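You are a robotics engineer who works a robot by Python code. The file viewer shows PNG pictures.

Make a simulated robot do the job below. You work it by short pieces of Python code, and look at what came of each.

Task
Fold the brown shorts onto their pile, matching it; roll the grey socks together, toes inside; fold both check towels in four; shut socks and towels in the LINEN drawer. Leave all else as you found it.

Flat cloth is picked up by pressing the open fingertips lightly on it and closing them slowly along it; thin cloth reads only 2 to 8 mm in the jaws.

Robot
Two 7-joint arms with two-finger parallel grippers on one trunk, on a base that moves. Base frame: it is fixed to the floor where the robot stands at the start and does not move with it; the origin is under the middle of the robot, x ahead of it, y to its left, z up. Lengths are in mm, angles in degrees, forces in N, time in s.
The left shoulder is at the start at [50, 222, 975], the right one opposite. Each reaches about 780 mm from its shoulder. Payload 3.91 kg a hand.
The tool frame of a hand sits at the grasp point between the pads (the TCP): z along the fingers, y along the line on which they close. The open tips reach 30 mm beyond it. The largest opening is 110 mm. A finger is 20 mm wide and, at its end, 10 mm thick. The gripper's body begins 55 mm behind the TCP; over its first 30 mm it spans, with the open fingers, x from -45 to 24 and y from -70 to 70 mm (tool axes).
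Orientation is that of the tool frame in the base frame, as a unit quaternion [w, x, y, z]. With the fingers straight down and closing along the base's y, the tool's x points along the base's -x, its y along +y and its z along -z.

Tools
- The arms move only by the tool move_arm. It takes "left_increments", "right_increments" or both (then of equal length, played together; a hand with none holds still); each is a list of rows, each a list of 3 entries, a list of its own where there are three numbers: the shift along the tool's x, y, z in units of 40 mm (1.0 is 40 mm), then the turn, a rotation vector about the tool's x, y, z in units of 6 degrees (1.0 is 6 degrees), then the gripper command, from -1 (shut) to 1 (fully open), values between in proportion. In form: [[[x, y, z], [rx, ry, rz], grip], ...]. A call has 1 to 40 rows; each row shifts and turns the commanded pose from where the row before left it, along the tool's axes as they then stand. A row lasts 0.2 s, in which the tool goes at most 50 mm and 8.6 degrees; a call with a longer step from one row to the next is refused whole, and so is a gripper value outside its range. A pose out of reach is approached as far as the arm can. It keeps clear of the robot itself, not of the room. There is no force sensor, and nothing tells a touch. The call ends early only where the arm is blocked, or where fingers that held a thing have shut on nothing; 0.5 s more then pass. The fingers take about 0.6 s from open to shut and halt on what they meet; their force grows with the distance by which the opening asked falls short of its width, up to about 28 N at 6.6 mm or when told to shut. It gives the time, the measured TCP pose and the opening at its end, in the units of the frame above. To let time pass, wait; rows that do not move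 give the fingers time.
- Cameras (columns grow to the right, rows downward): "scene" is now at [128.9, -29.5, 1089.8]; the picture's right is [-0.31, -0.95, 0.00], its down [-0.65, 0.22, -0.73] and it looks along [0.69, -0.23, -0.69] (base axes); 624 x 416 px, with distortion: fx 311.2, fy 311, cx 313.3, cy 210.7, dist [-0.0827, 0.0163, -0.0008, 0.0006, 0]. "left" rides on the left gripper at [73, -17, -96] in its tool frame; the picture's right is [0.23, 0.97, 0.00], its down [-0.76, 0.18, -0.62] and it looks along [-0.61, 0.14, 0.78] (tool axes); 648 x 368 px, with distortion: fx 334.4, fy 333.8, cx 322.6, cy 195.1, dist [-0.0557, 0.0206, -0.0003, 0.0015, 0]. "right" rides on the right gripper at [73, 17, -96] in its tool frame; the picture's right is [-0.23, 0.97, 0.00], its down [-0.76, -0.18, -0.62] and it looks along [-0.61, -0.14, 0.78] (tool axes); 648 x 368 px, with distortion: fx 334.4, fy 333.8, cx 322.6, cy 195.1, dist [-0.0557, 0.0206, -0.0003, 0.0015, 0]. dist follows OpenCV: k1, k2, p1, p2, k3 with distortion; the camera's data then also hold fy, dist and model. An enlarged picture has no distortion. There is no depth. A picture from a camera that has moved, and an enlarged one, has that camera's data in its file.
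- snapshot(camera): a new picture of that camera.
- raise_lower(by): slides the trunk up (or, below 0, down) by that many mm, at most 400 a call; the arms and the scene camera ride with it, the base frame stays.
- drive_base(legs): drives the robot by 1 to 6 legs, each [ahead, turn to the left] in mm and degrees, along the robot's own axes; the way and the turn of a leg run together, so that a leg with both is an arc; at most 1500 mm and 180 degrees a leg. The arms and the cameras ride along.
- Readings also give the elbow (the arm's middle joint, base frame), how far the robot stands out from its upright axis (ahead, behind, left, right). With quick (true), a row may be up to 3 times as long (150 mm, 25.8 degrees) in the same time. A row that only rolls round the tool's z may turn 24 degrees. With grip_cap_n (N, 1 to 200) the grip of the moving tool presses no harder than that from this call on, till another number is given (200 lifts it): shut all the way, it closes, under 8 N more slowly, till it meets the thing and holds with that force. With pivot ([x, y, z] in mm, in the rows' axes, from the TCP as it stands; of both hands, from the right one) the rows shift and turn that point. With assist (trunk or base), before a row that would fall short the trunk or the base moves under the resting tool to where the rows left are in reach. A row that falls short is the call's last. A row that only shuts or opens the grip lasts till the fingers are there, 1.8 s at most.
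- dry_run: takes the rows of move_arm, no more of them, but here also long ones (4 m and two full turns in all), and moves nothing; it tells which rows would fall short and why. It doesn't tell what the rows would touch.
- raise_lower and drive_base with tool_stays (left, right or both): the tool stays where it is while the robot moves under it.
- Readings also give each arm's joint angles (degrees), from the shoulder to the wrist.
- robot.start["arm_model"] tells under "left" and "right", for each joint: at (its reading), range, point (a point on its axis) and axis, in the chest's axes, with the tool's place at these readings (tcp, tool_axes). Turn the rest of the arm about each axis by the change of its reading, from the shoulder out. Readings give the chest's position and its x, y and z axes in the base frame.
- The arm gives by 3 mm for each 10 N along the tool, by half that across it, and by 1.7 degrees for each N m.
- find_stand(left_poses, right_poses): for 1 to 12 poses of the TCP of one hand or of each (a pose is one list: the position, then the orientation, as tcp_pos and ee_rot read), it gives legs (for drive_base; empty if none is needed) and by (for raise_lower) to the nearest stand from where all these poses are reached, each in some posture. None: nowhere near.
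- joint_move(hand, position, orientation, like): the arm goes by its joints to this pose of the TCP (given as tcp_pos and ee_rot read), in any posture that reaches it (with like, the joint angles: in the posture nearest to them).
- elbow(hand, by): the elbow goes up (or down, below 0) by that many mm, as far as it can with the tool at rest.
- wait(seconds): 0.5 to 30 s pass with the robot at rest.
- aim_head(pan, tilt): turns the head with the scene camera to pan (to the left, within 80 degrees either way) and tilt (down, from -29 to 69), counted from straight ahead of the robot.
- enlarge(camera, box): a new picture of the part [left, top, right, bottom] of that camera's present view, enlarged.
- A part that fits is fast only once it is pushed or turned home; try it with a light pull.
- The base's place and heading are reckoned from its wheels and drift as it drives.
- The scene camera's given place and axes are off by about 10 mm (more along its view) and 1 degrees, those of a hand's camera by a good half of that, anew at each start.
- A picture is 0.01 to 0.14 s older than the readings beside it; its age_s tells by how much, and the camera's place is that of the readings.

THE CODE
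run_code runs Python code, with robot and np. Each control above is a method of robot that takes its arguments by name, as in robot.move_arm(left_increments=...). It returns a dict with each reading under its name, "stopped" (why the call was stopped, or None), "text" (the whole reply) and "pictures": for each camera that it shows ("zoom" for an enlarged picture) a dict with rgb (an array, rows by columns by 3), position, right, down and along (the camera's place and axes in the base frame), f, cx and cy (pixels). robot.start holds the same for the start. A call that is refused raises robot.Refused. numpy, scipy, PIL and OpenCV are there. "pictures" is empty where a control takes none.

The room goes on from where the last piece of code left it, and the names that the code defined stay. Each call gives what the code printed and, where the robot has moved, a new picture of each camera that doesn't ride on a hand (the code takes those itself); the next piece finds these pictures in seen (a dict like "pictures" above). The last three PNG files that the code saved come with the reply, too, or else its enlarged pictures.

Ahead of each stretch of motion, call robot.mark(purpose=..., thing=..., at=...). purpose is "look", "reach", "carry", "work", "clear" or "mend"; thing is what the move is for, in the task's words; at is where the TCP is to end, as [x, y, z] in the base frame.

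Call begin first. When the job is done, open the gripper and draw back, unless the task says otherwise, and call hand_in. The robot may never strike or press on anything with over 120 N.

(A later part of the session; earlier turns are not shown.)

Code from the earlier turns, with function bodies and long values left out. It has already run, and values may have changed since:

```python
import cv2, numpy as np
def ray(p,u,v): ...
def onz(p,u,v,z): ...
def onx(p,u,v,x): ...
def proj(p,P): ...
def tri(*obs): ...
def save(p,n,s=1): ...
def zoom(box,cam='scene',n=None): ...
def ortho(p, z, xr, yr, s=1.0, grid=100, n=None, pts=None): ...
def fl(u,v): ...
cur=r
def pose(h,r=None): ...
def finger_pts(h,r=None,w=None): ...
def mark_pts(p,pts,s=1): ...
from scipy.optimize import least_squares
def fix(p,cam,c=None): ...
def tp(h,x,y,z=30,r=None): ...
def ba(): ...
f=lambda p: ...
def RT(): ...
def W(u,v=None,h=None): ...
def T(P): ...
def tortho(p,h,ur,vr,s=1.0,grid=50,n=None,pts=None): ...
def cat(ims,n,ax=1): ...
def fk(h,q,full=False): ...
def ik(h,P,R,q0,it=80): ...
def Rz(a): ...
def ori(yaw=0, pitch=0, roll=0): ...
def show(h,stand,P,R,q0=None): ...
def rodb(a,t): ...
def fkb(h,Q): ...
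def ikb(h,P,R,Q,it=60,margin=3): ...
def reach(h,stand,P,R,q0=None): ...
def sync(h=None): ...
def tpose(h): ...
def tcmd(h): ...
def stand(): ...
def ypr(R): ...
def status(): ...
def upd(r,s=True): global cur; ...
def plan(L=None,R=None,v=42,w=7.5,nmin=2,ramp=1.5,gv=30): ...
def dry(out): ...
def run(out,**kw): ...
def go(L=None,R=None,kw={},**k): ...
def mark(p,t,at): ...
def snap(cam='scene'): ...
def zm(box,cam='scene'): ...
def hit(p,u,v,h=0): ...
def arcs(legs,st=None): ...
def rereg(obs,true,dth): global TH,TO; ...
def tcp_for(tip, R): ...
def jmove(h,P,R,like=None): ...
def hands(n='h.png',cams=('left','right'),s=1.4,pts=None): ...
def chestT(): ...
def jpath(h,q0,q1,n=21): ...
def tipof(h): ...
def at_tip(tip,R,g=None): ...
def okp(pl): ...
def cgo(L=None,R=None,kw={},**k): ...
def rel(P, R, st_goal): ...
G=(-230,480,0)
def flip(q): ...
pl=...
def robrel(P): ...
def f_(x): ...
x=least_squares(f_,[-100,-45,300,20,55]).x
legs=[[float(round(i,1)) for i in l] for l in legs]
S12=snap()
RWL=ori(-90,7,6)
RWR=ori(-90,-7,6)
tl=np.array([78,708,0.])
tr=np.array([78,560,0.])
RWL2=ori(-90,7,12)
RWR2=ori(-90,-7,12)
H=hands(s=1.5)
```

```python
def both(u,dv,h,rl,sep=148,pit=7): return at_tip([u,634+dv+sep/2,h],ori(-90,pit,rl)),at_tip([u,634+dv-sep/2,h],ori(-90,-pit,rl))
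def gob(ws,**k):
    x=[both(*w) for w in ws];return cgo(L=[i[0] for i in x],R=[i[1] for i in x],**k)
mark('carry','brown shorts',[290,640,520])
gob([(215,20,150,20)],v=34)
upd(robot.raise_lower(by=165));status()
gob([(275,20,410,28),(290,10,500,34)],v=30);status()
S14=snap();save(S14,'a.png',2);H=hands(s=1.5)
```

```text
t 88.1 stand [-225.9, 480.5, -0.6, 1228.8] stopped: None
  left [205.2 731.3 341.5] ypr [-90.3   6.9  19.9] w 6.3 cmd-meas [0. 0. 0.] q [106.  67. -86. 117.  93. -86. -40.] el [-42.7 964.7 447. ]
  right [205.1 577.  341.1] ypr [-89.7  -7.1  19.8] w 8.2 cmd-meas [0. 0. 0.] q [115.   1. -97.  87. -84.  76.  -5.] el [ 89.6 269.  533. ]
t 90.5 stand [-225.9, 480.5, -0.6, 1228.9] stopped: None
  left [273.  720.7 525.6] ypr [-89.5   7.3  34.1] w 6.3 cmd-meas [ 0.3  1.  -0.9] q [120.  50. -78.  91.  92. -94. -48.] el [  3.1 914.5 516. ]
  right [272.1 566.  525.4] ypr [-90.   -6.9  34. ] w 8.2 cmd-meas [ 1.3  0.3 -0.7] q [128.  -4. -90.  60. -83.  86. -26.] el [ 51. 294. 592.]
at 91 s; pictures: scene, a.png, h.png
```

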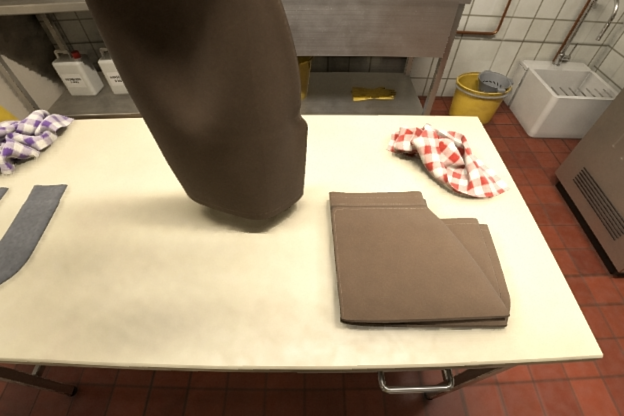

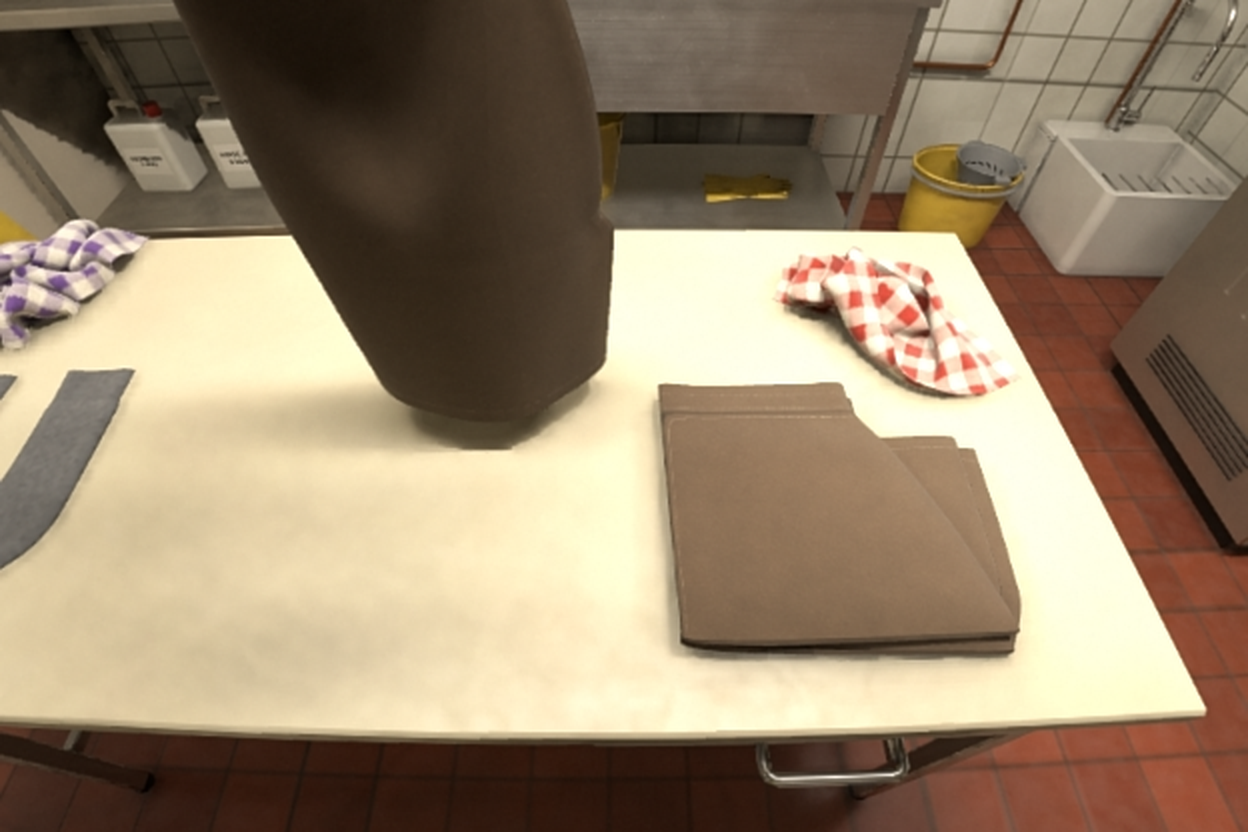

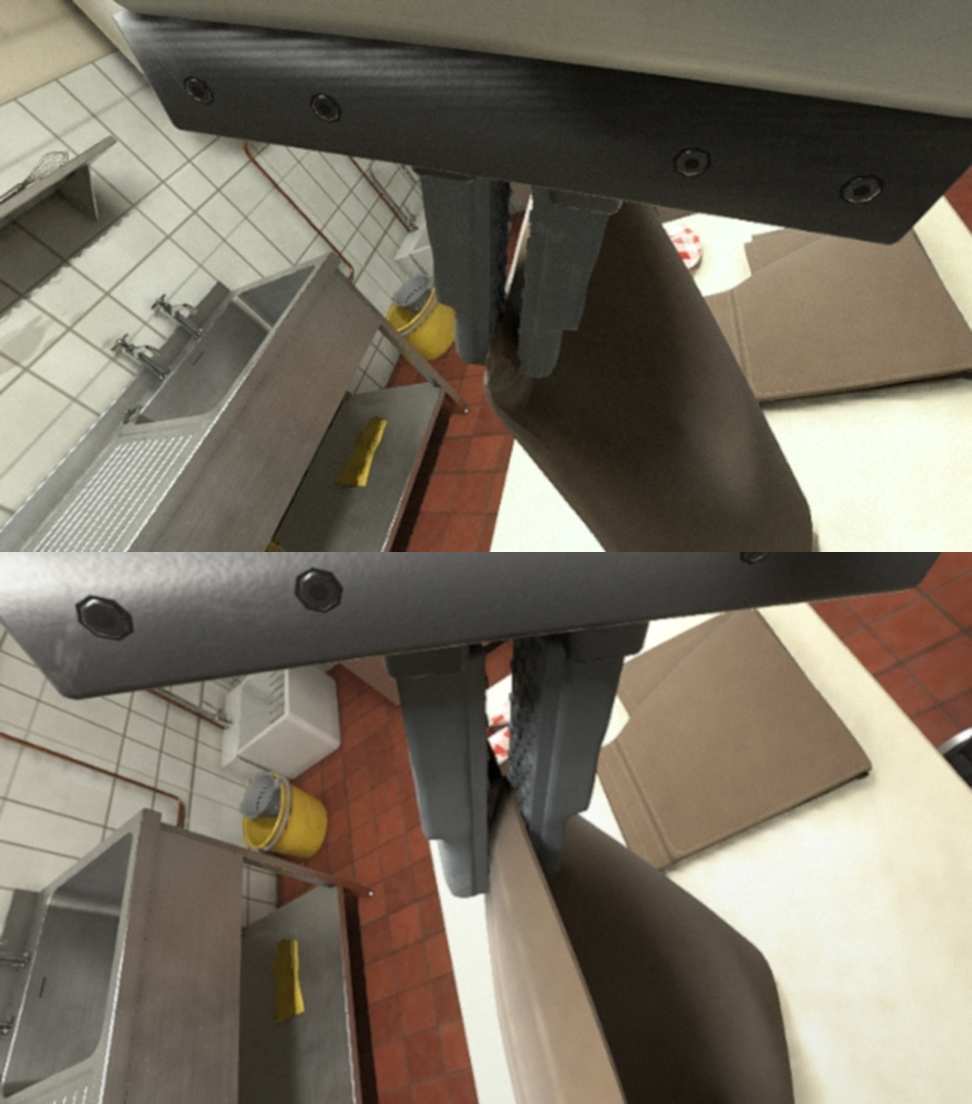

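```python
def tryb(ws,**k):
    x=[both(*w) for w in ws];pl=plan(L=[i[0] for i in x],R=[i[1] for i in x],**k);return pl,okp(pl)
for u1 in(330,315,300):
    pl,ok=tryb([(300,-150,505,38),(u1,-303,498,42)],v=28);print(u1,ok)
    if ok:break
if ok:
    mark('carry','brown shorts, onto their pile',[u1-20,331,520]);run(pl);status()
    S15=snap();save(S15,'a.png',2);H=hands(s=1.2)
    tortho(S15,30,(-50,680),(0,700),1.3,50,n='b.png')
```

```text
330 True
t 96.4 stand [-225.9, 480.6, -0.6, 1230.2] stopped: None
  left [310.9 408.3 522. ] ypr [-89.9   7.1  41.7] w 6.3 cmd-meas [-0.8  0.4 -1.9] q [121.   1. -84.  65.  81. -85. -26.] el [ 78.1 681.6 566. ]
  right [307.4 253.7 521. ] ypr [-90.3  -7.   41.7] w 8.2 cmd-meas [ 2.7 -0.4 -0.9] q [126.  47. -91.  90. -89.  79. -48.] el [ -6.   50.4 537. ]
at 97 s; pictures: scene, a.png, h.png, b.png
```

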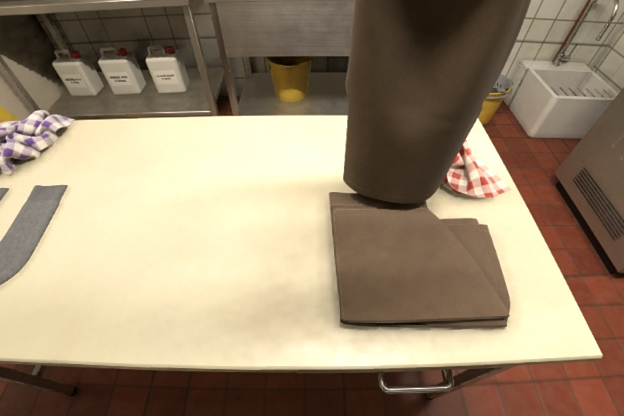

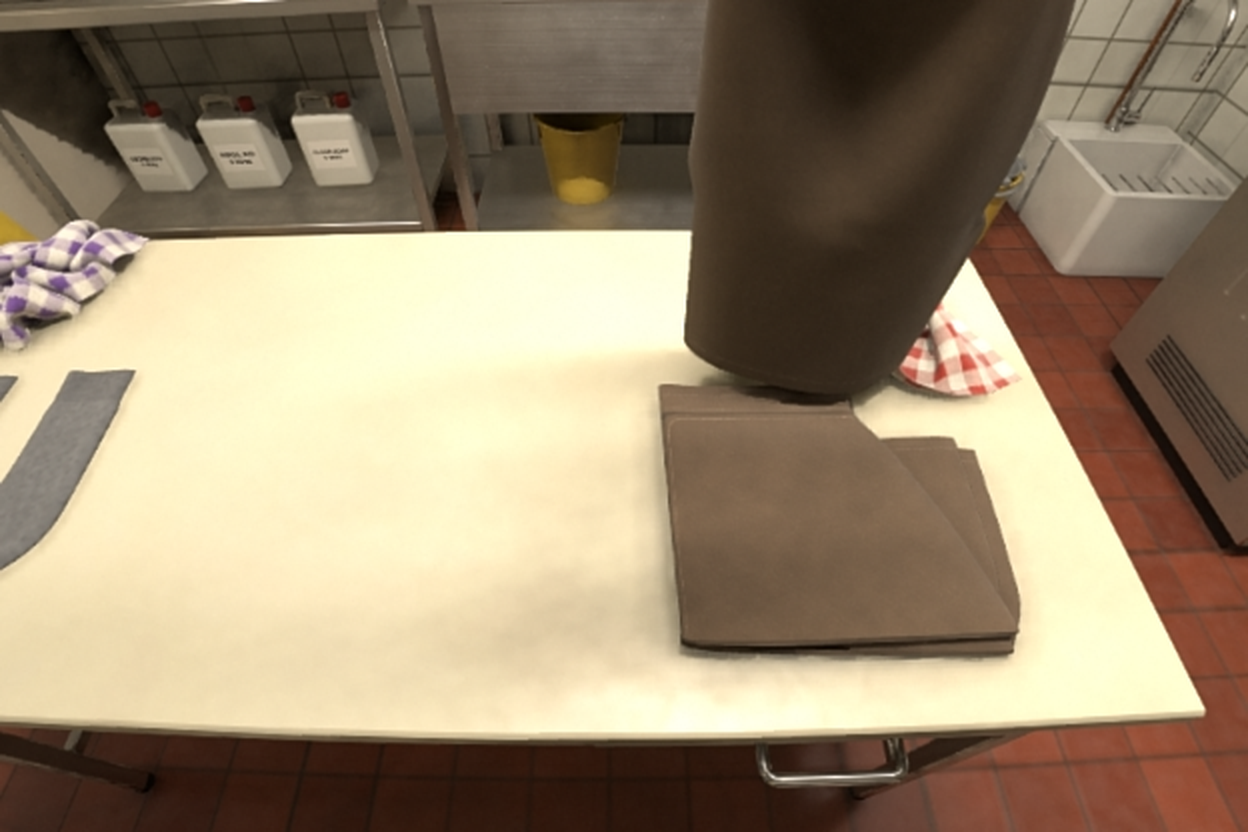

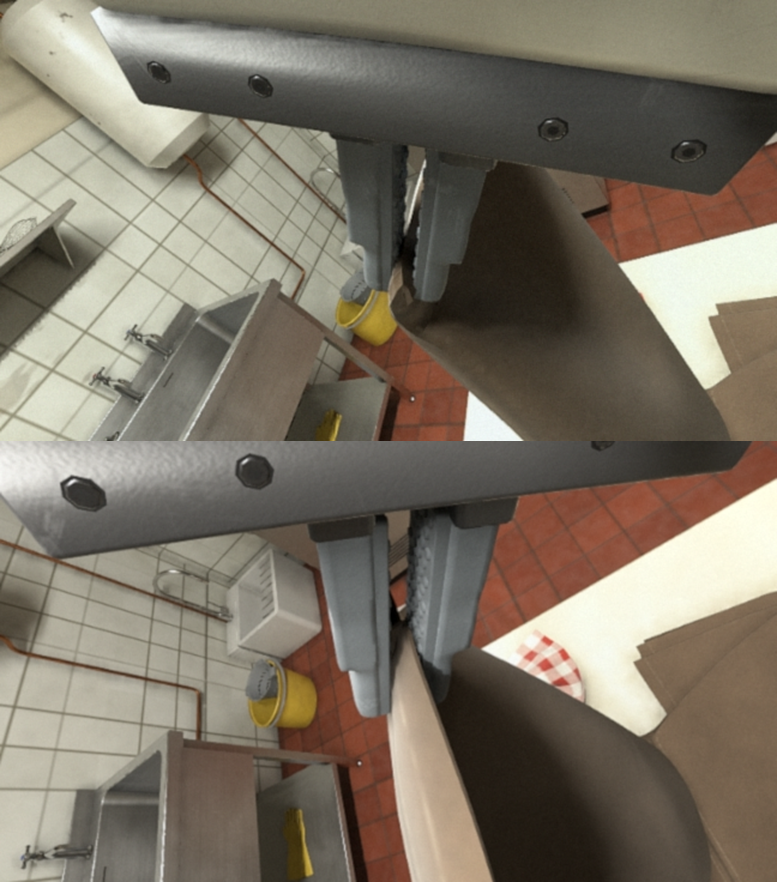

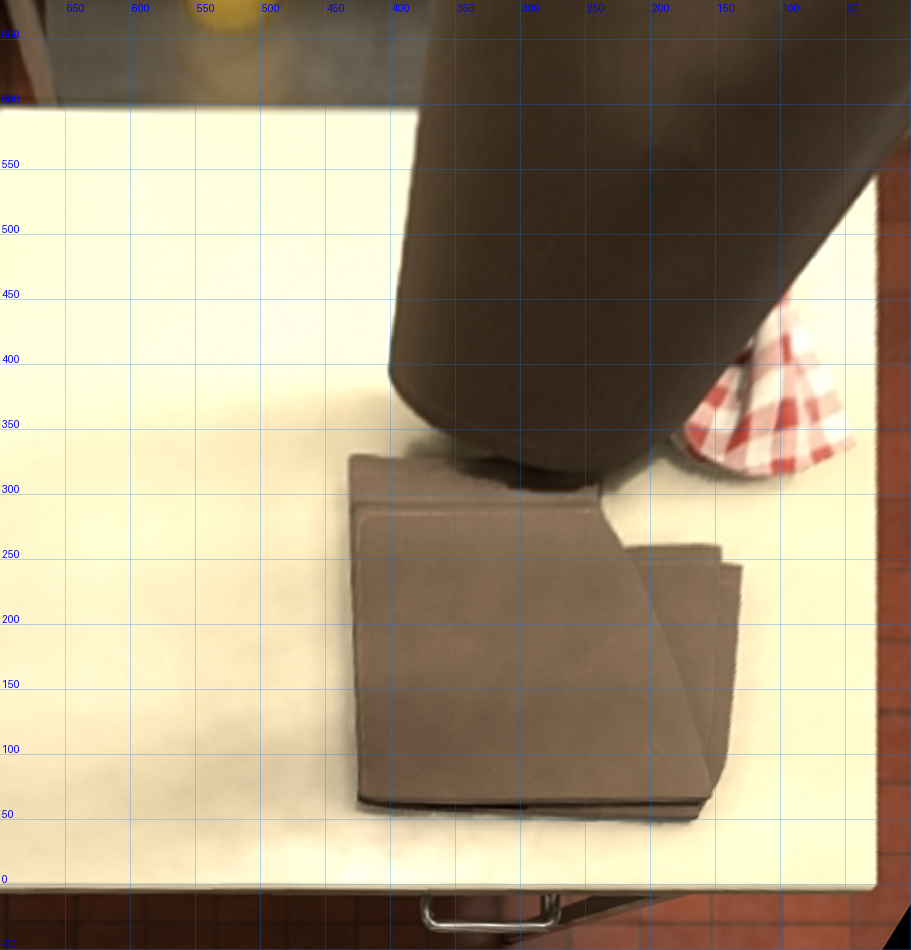

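```python
mark('work','brown shorts, legs onto the pile',[130,334,425])
gob([(300,-302,463,36),(215,-301,425,20),(135,-300,395,0)],v=22);status()
S16=snap();save(S16,'a.png',2);H=hands(s=1.6)
cat([tortho(H['right'],32,(-50,500),(0,500),1.3,50),tortho(H['left'],32,(-50,500),(0,500),1.3,50)],'b.png')
```

```text
t 99.6 stand [-225.9, 480.5, -0.6, 1229.9] stopped: None
  left [135.3 411.1 426.4] ypr [-89.8   7.3   0.3] w 6.3 cmd-meas [-0.3  0.5 -1.6] q [ 112.    6.  -76.   86.  111. -100.   -3.] el [ 99.2 707.4 524. ]
  right [132.4 256.7 426.5] ypr [-90.1  -6.9   0.6] w 7.9 cmd-meas [ 2.6 -0.4 -1.7] q [126.  56. -94. 109. -58. 102. -33.] el [-35.3  19.2 517. ]
at 100 s; pictures: scene, a.png, h.png, b.png
```

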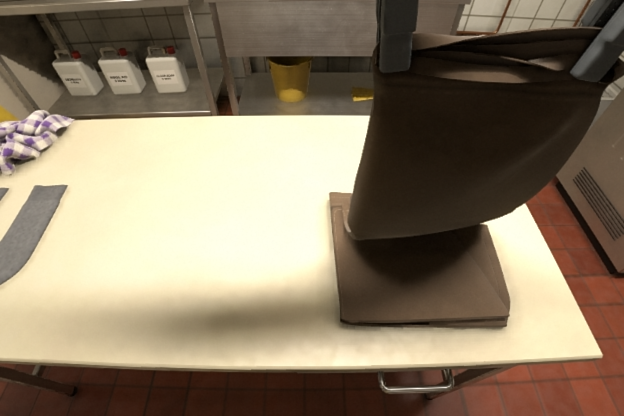

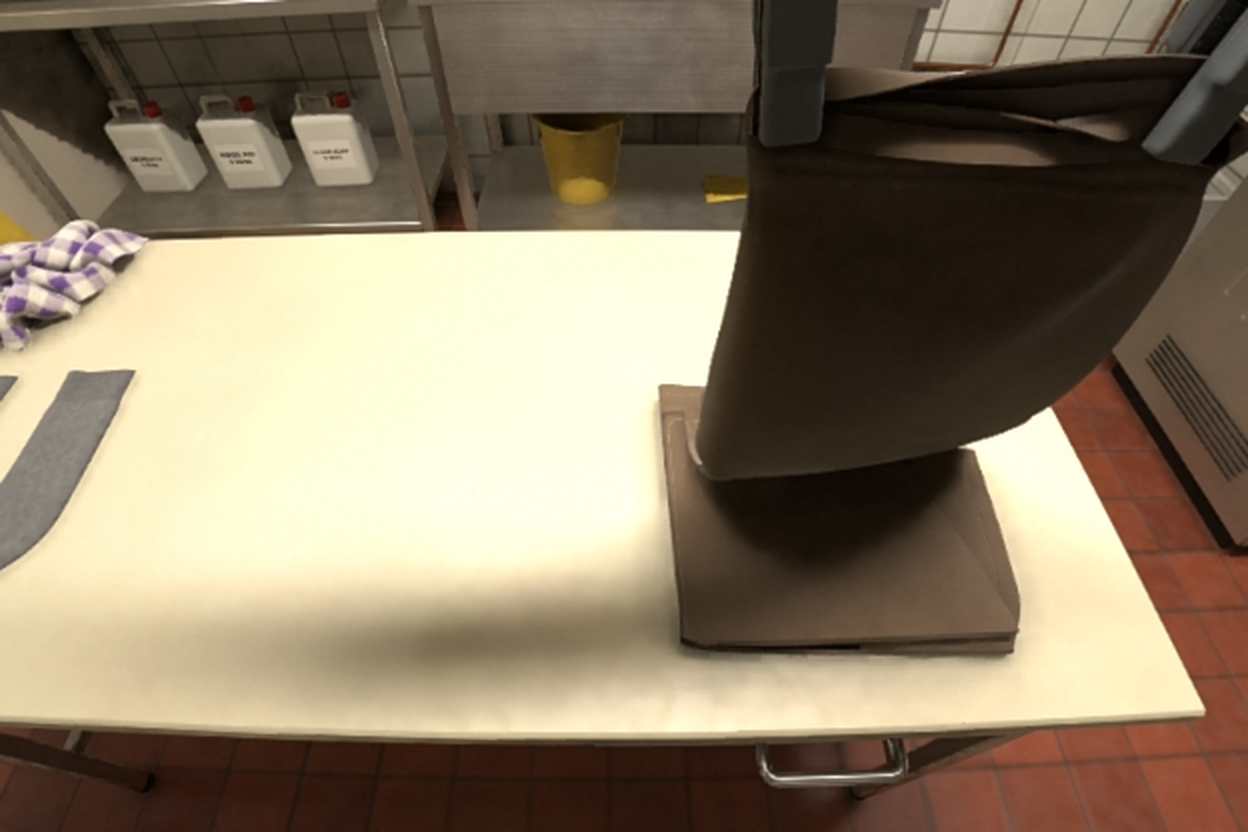

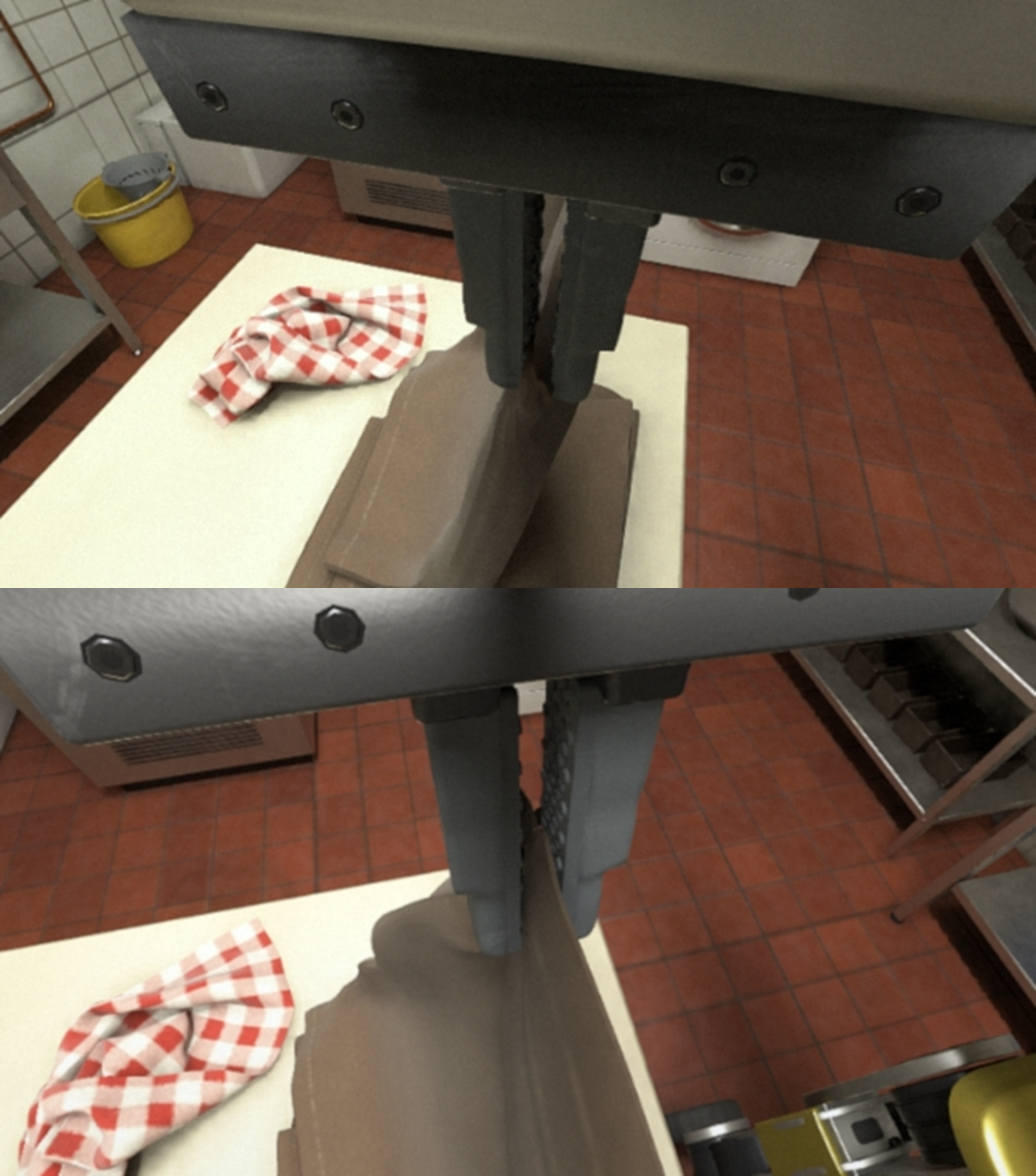

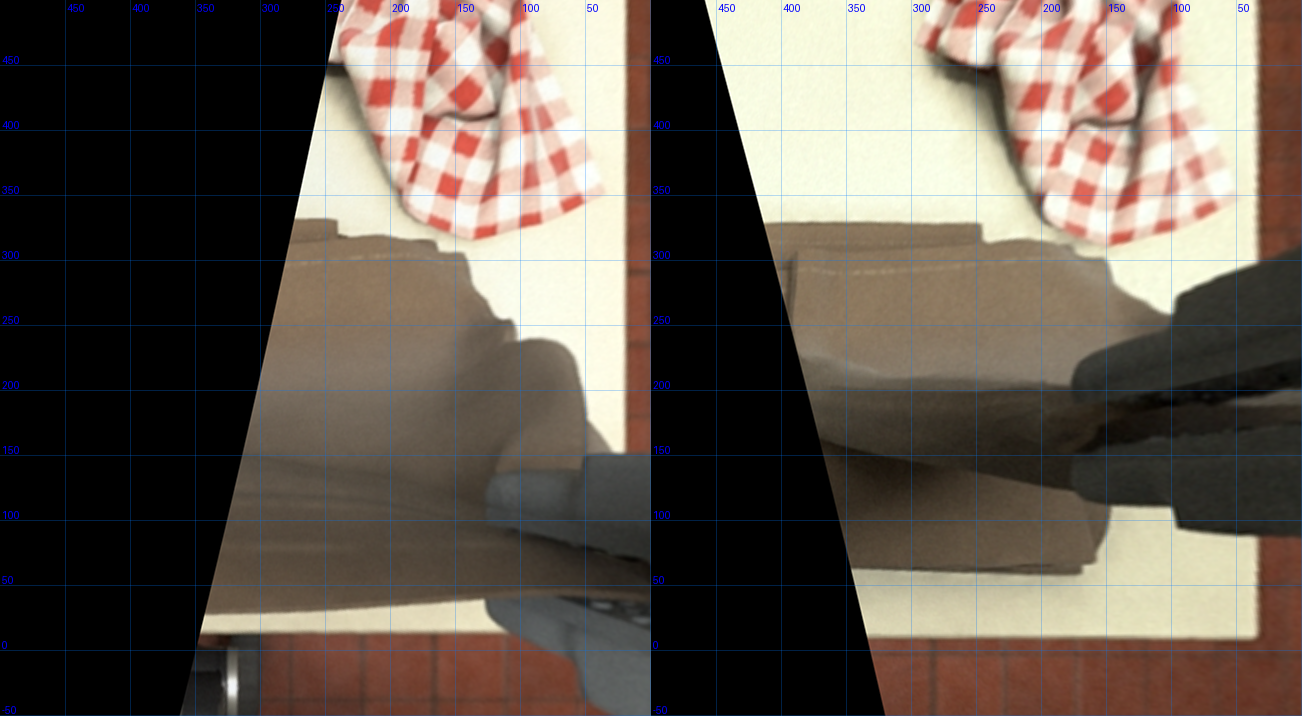

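```python
mark('work','brown shorts, legs onto the pile',[66,334,300])
gob([(88,-299,394,-2),(66,-299,368,-4)],v=18)
Ha=hands('c.png',s=1.2)
upd(robot.raise_lower(by=-100));status()
S17=snap();save(S17,'a.png',2);H=hands(s=1.6)
cat([tortho(Ha['left'],34,(-50,500),(0,500),1.3,50),tortho(H['right'],34,(-50,500),(0,500),1.3,50),tortho(H['left'],34,(-50,500),(0,500),1.3,50)],'b.png')
```

```text
t 104.3 stand [-225.9, 480.5, -0.6, 1129.3] stopped: None
  left [ 68.6 411.6 300.3] ypr [-89.8   7.3  -3.7] w 6.3 cmd-meas [0. 0. 0.] q [110.   7. -75.  99. 115. -96.   9.] el [103.1 714.2 415. ]
  right [ 65.9 258.  300.4] ypr [-90.3  -7.   -3.5] w 7.9 cmd-meas [0. 0. 0.] q [128.  63. -94. 123. -52. 101. -25.] el [-63.3  -1.6 401. ]
at 105 s; pictures: scene, a.png, h.png, b.png
```

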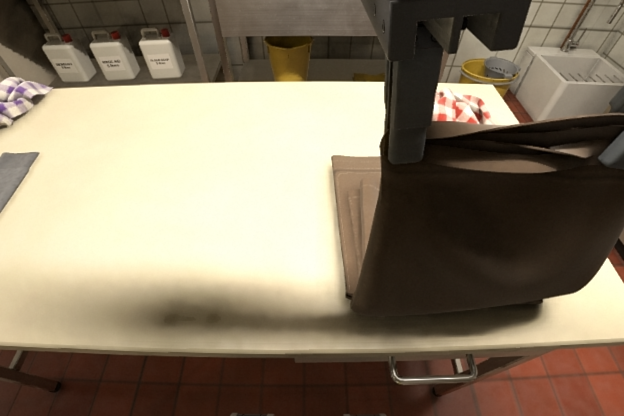

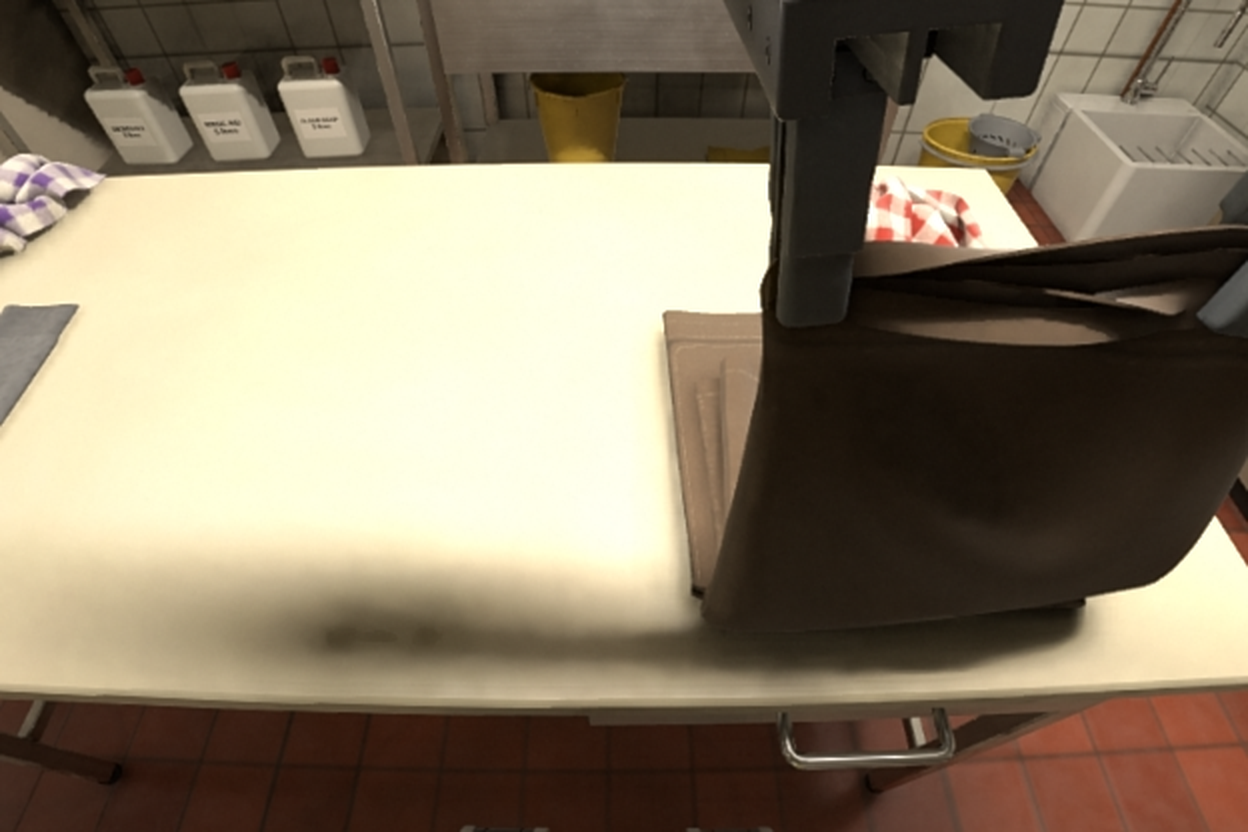

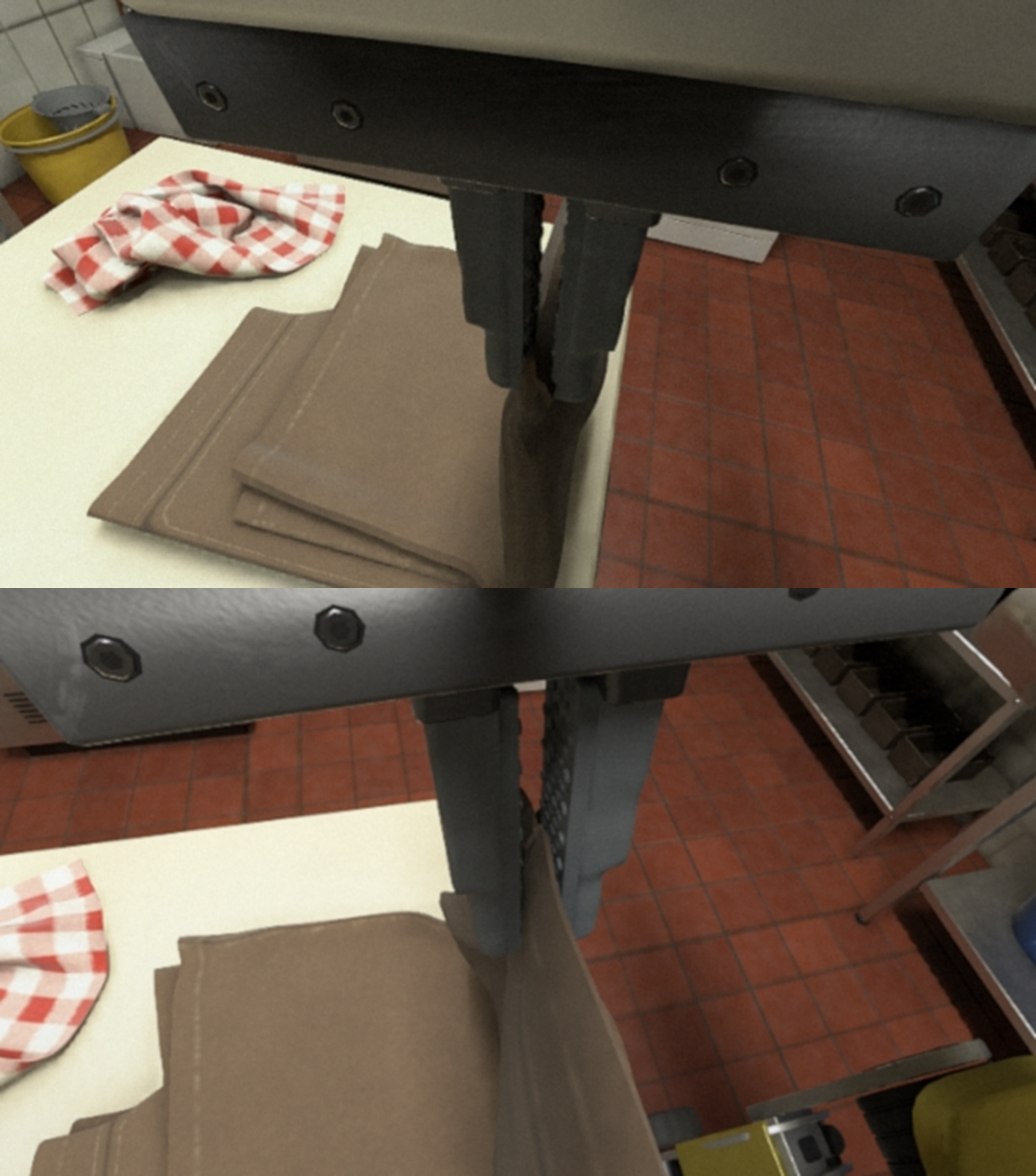

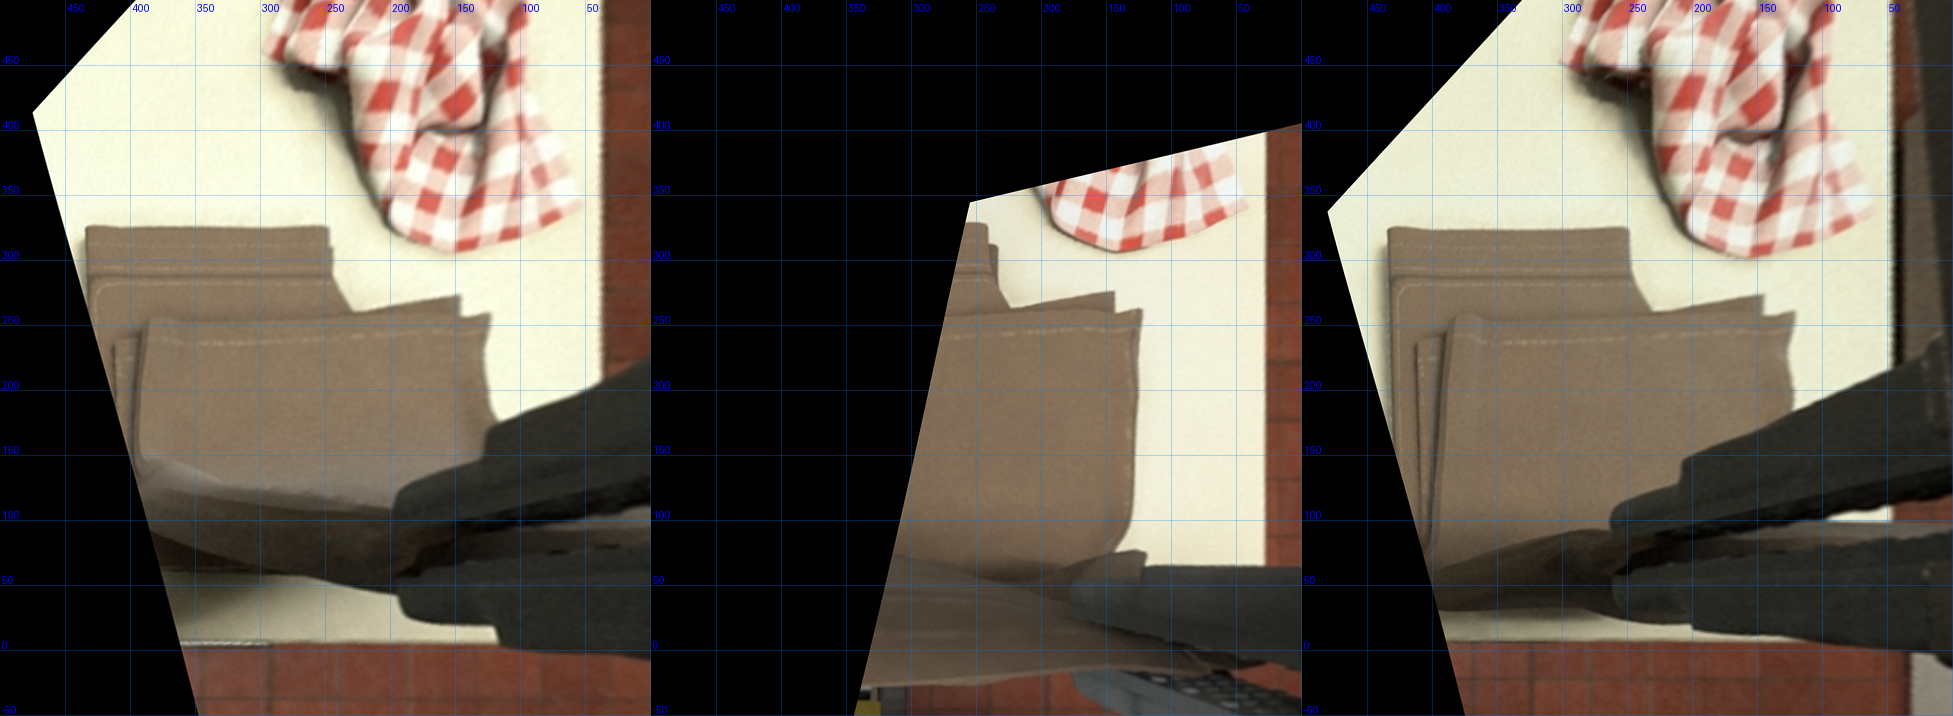

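```python
for rl in(-24,-18,-12):
    pl,ok=tryb([(130,-298,248,-8),(205,-297,192,-14),(262,-296,118,rl),(286,-296,66,rl)],v=28)
    if ok:break
print(rl,ok)
if ok:
    mark('work','brown shorts, waist over the legs',[296,338,94]);run(pl);status()
    S18=snap();save(S18,'a.png',2);H=hands(s=1.5)
    cat([tortho(S18,45,(-20,450),(50,500),1.6,50),tortho(S15,30,(-20,450),(50,500),1.6,50)],'b.png')
```

```text
DRY: left hand would fall short: row 12, 13 (row 12: the arm is stretched; short by 23.0 mm and 0.0 degrees; no clear posture reaches the last pose from here; it does with the base 100.0 mm ahead and 0.0 to the left; it does with the tool turned by [-3.0, -30.0, 3.0] degrees about the base axes; with assist the robot looks for a place from which the rows are in reach)
DRY: left hand would fall short: row 13 (row 13: the arm is stretched; short by 9.0 mm and 0.0 degrees; no clear posture reaches the last pose from here; it does with the base 100.0 mm ahead and 0.0 to the left; it does with the tool turned by [-11.0, -9.0, 5.0] degrees about the base axes; with assist the robot looks for a place from which the rows are in reach)
-12 True
t 107.7 stand [-225.9, 480.5, -0.6, 1129.8] stopped: None
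  left [290.4 416.3  93.4] ypr [-90.1   7.2 -12.5] w 6.3 cmd-meas [ 1.8 -0.7  1.7] q [ 86. -10. -88.  34.  99. -92. -45.] el [112.4 627.5 288. ]
  right [291.4 261.   92.9] ypr [-90.1  -7.2 -12.4] w 7.9 cmd-meas [ 0.8 -0.7  2.2] q [  94.   33. -104.   66.  -70.   88.  -60.] el [ 77.7 107.9 322. ]
at 108 s; pictures: scene, a.png, h.png, b.png
```

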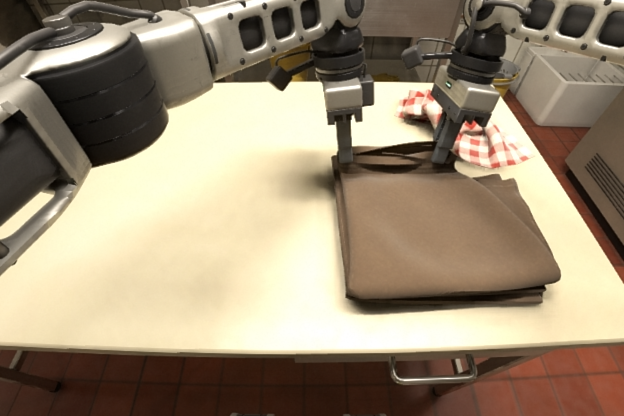

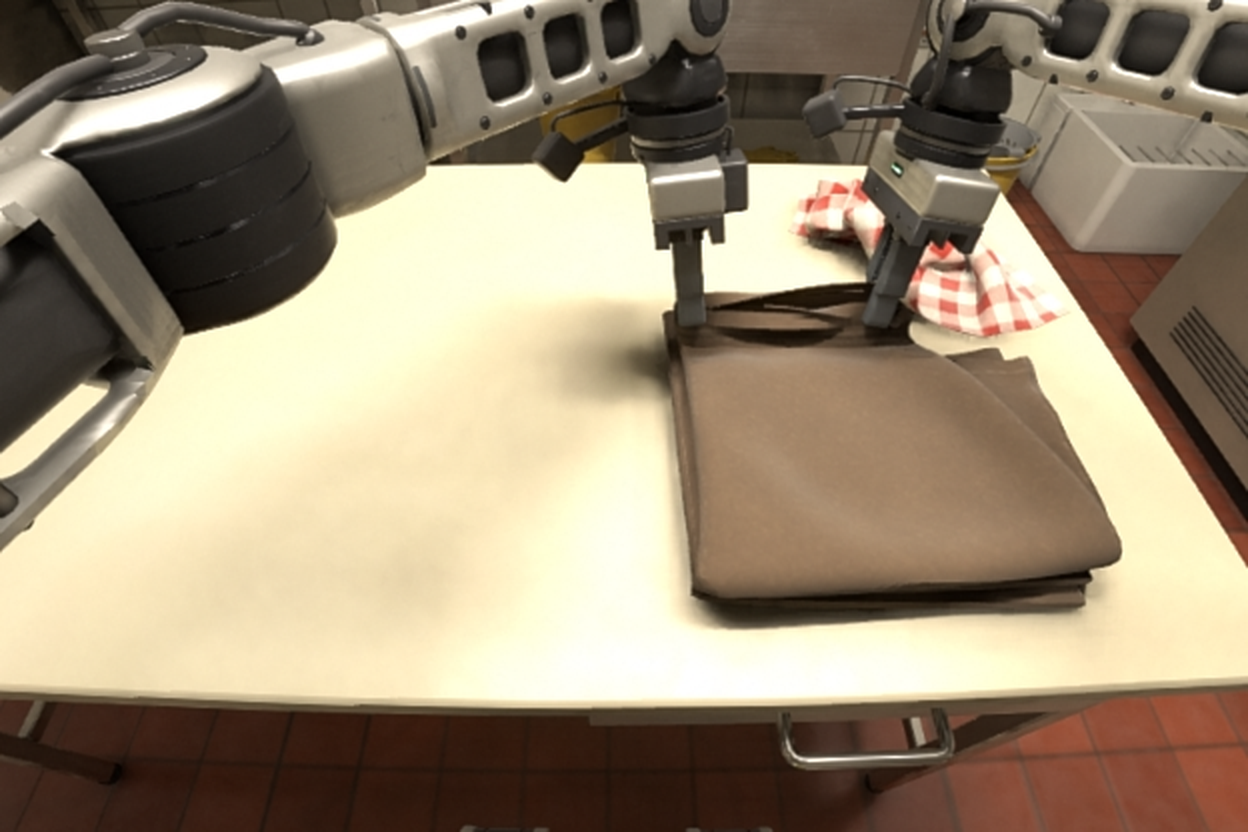

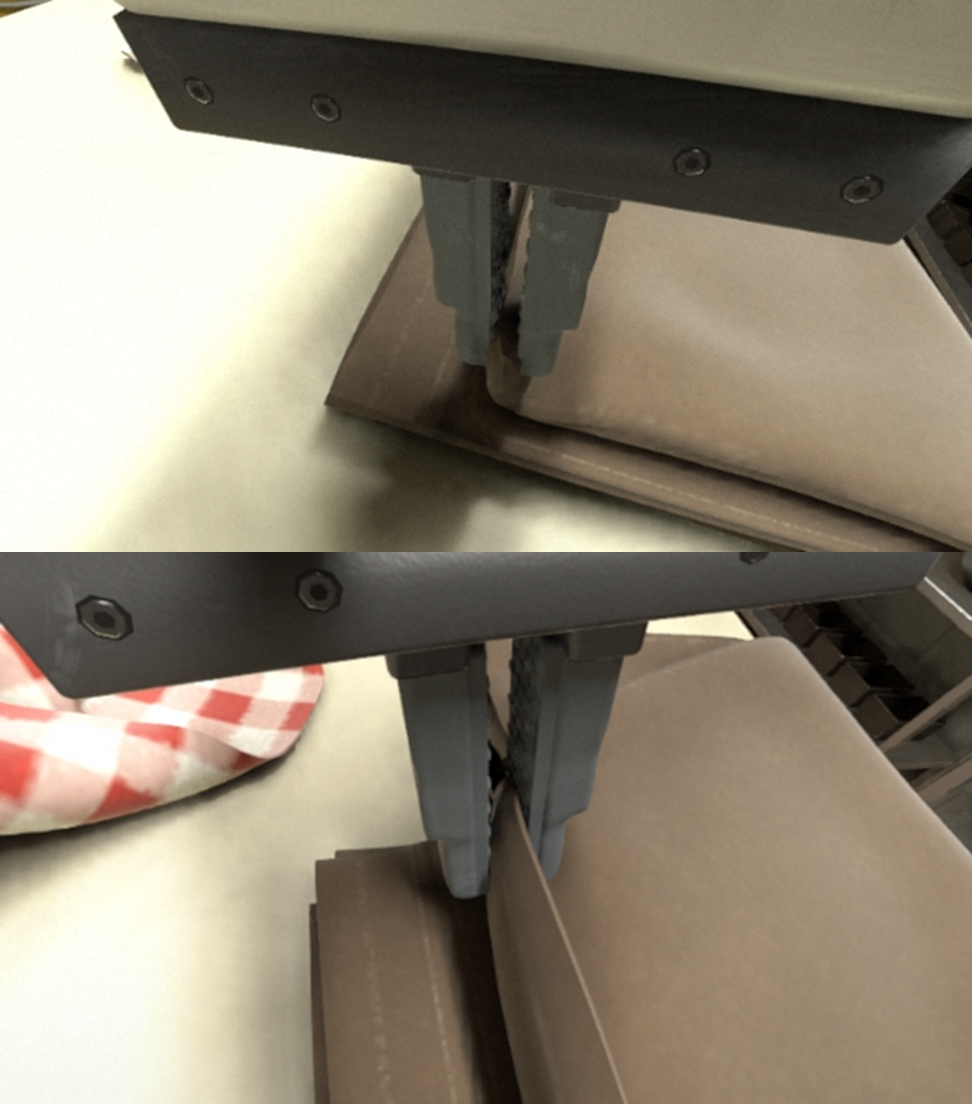

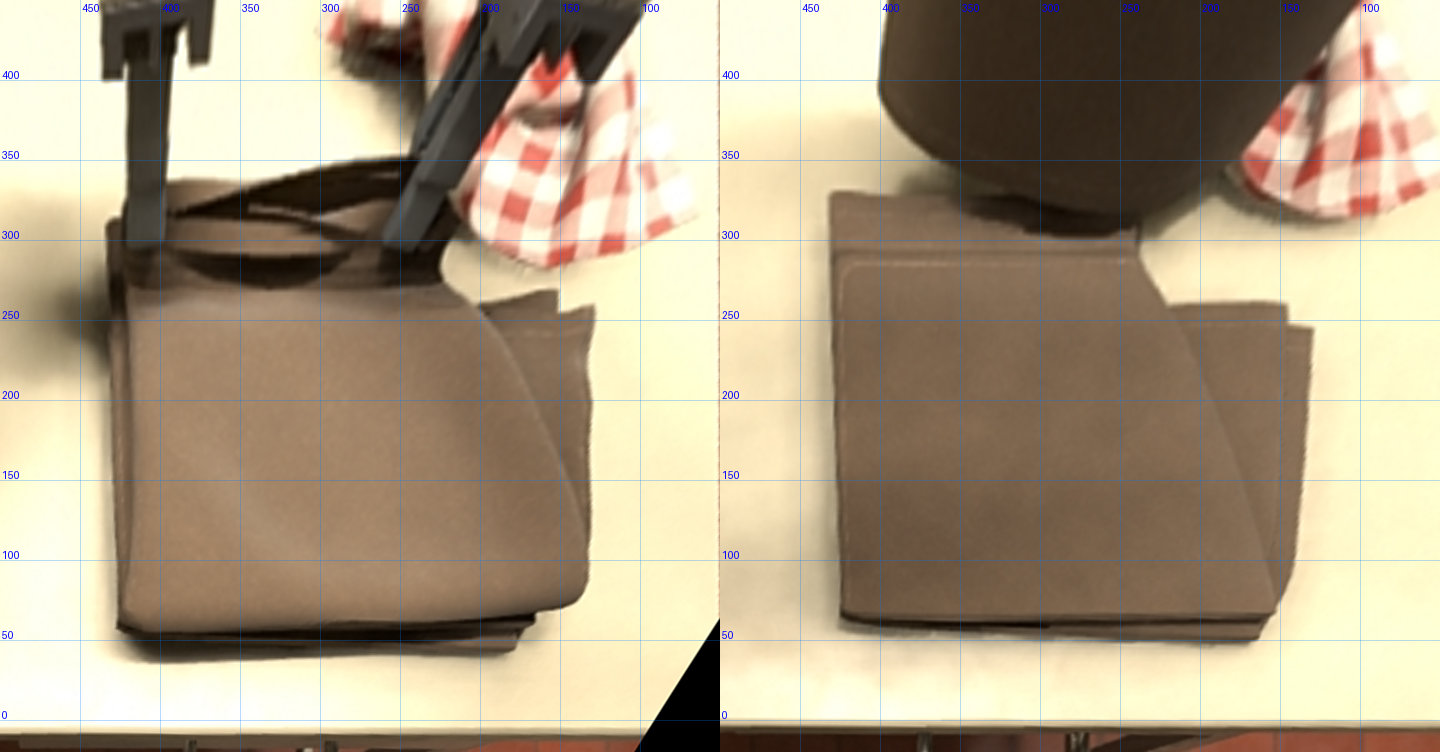

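```python
def bothg(u,dv,h,rl,g):
    a,b=both(u,dv,h,rl);return (a[0],a[1],g),(b[0],b[1],g)
ws=[(288,-291,52,-11,0),(292,-291,50,-8,26),(335,-291,48,8,28),(350,-291,70,14,34),(300,-280,150,14,50)]
x=[bothg(*w) for w in ws]
mark('clear','brown shorts',[300,350,180])
cgo(L=[i[0] for i in x],R=[i[1] for i in x],v=[15,15,20,25,40],gv=12,ramp=1);status()
S19=snap();save(zm([300,110,600,330]),'a.png',2);H=hands(s=1.5)
cat([tortho(S19,42,(-20,450),(50,500),1.6,50),tortho(S15,30,(-20,450),(50,500),1.6,50)],'b.png')
```

```text
t 110.4 stand [-225.9, 480.5, -0.6, 1129.5] stopped: None
  left [291.9 433.  177.5] ypr [-90.1   6.9  13.6] w 50.2 cmd-meas [ 0.9 -1.3  1.4] q [ 99.   7. -93.  74.  89. -79. -22.] el [118.2 714.6 354. ]
  right [292.  275.6 177.5] ypr [-90.1  -6.9  14. ] w 50.2 cmd-meas [0.8 0.7 1.4] q [ 107.   45. -104.   93.  -84.   73.  -44.] el [ 34.2  58.1 369. ]
at 110 s; pictures: scene, a.png, h.png, b.png
```

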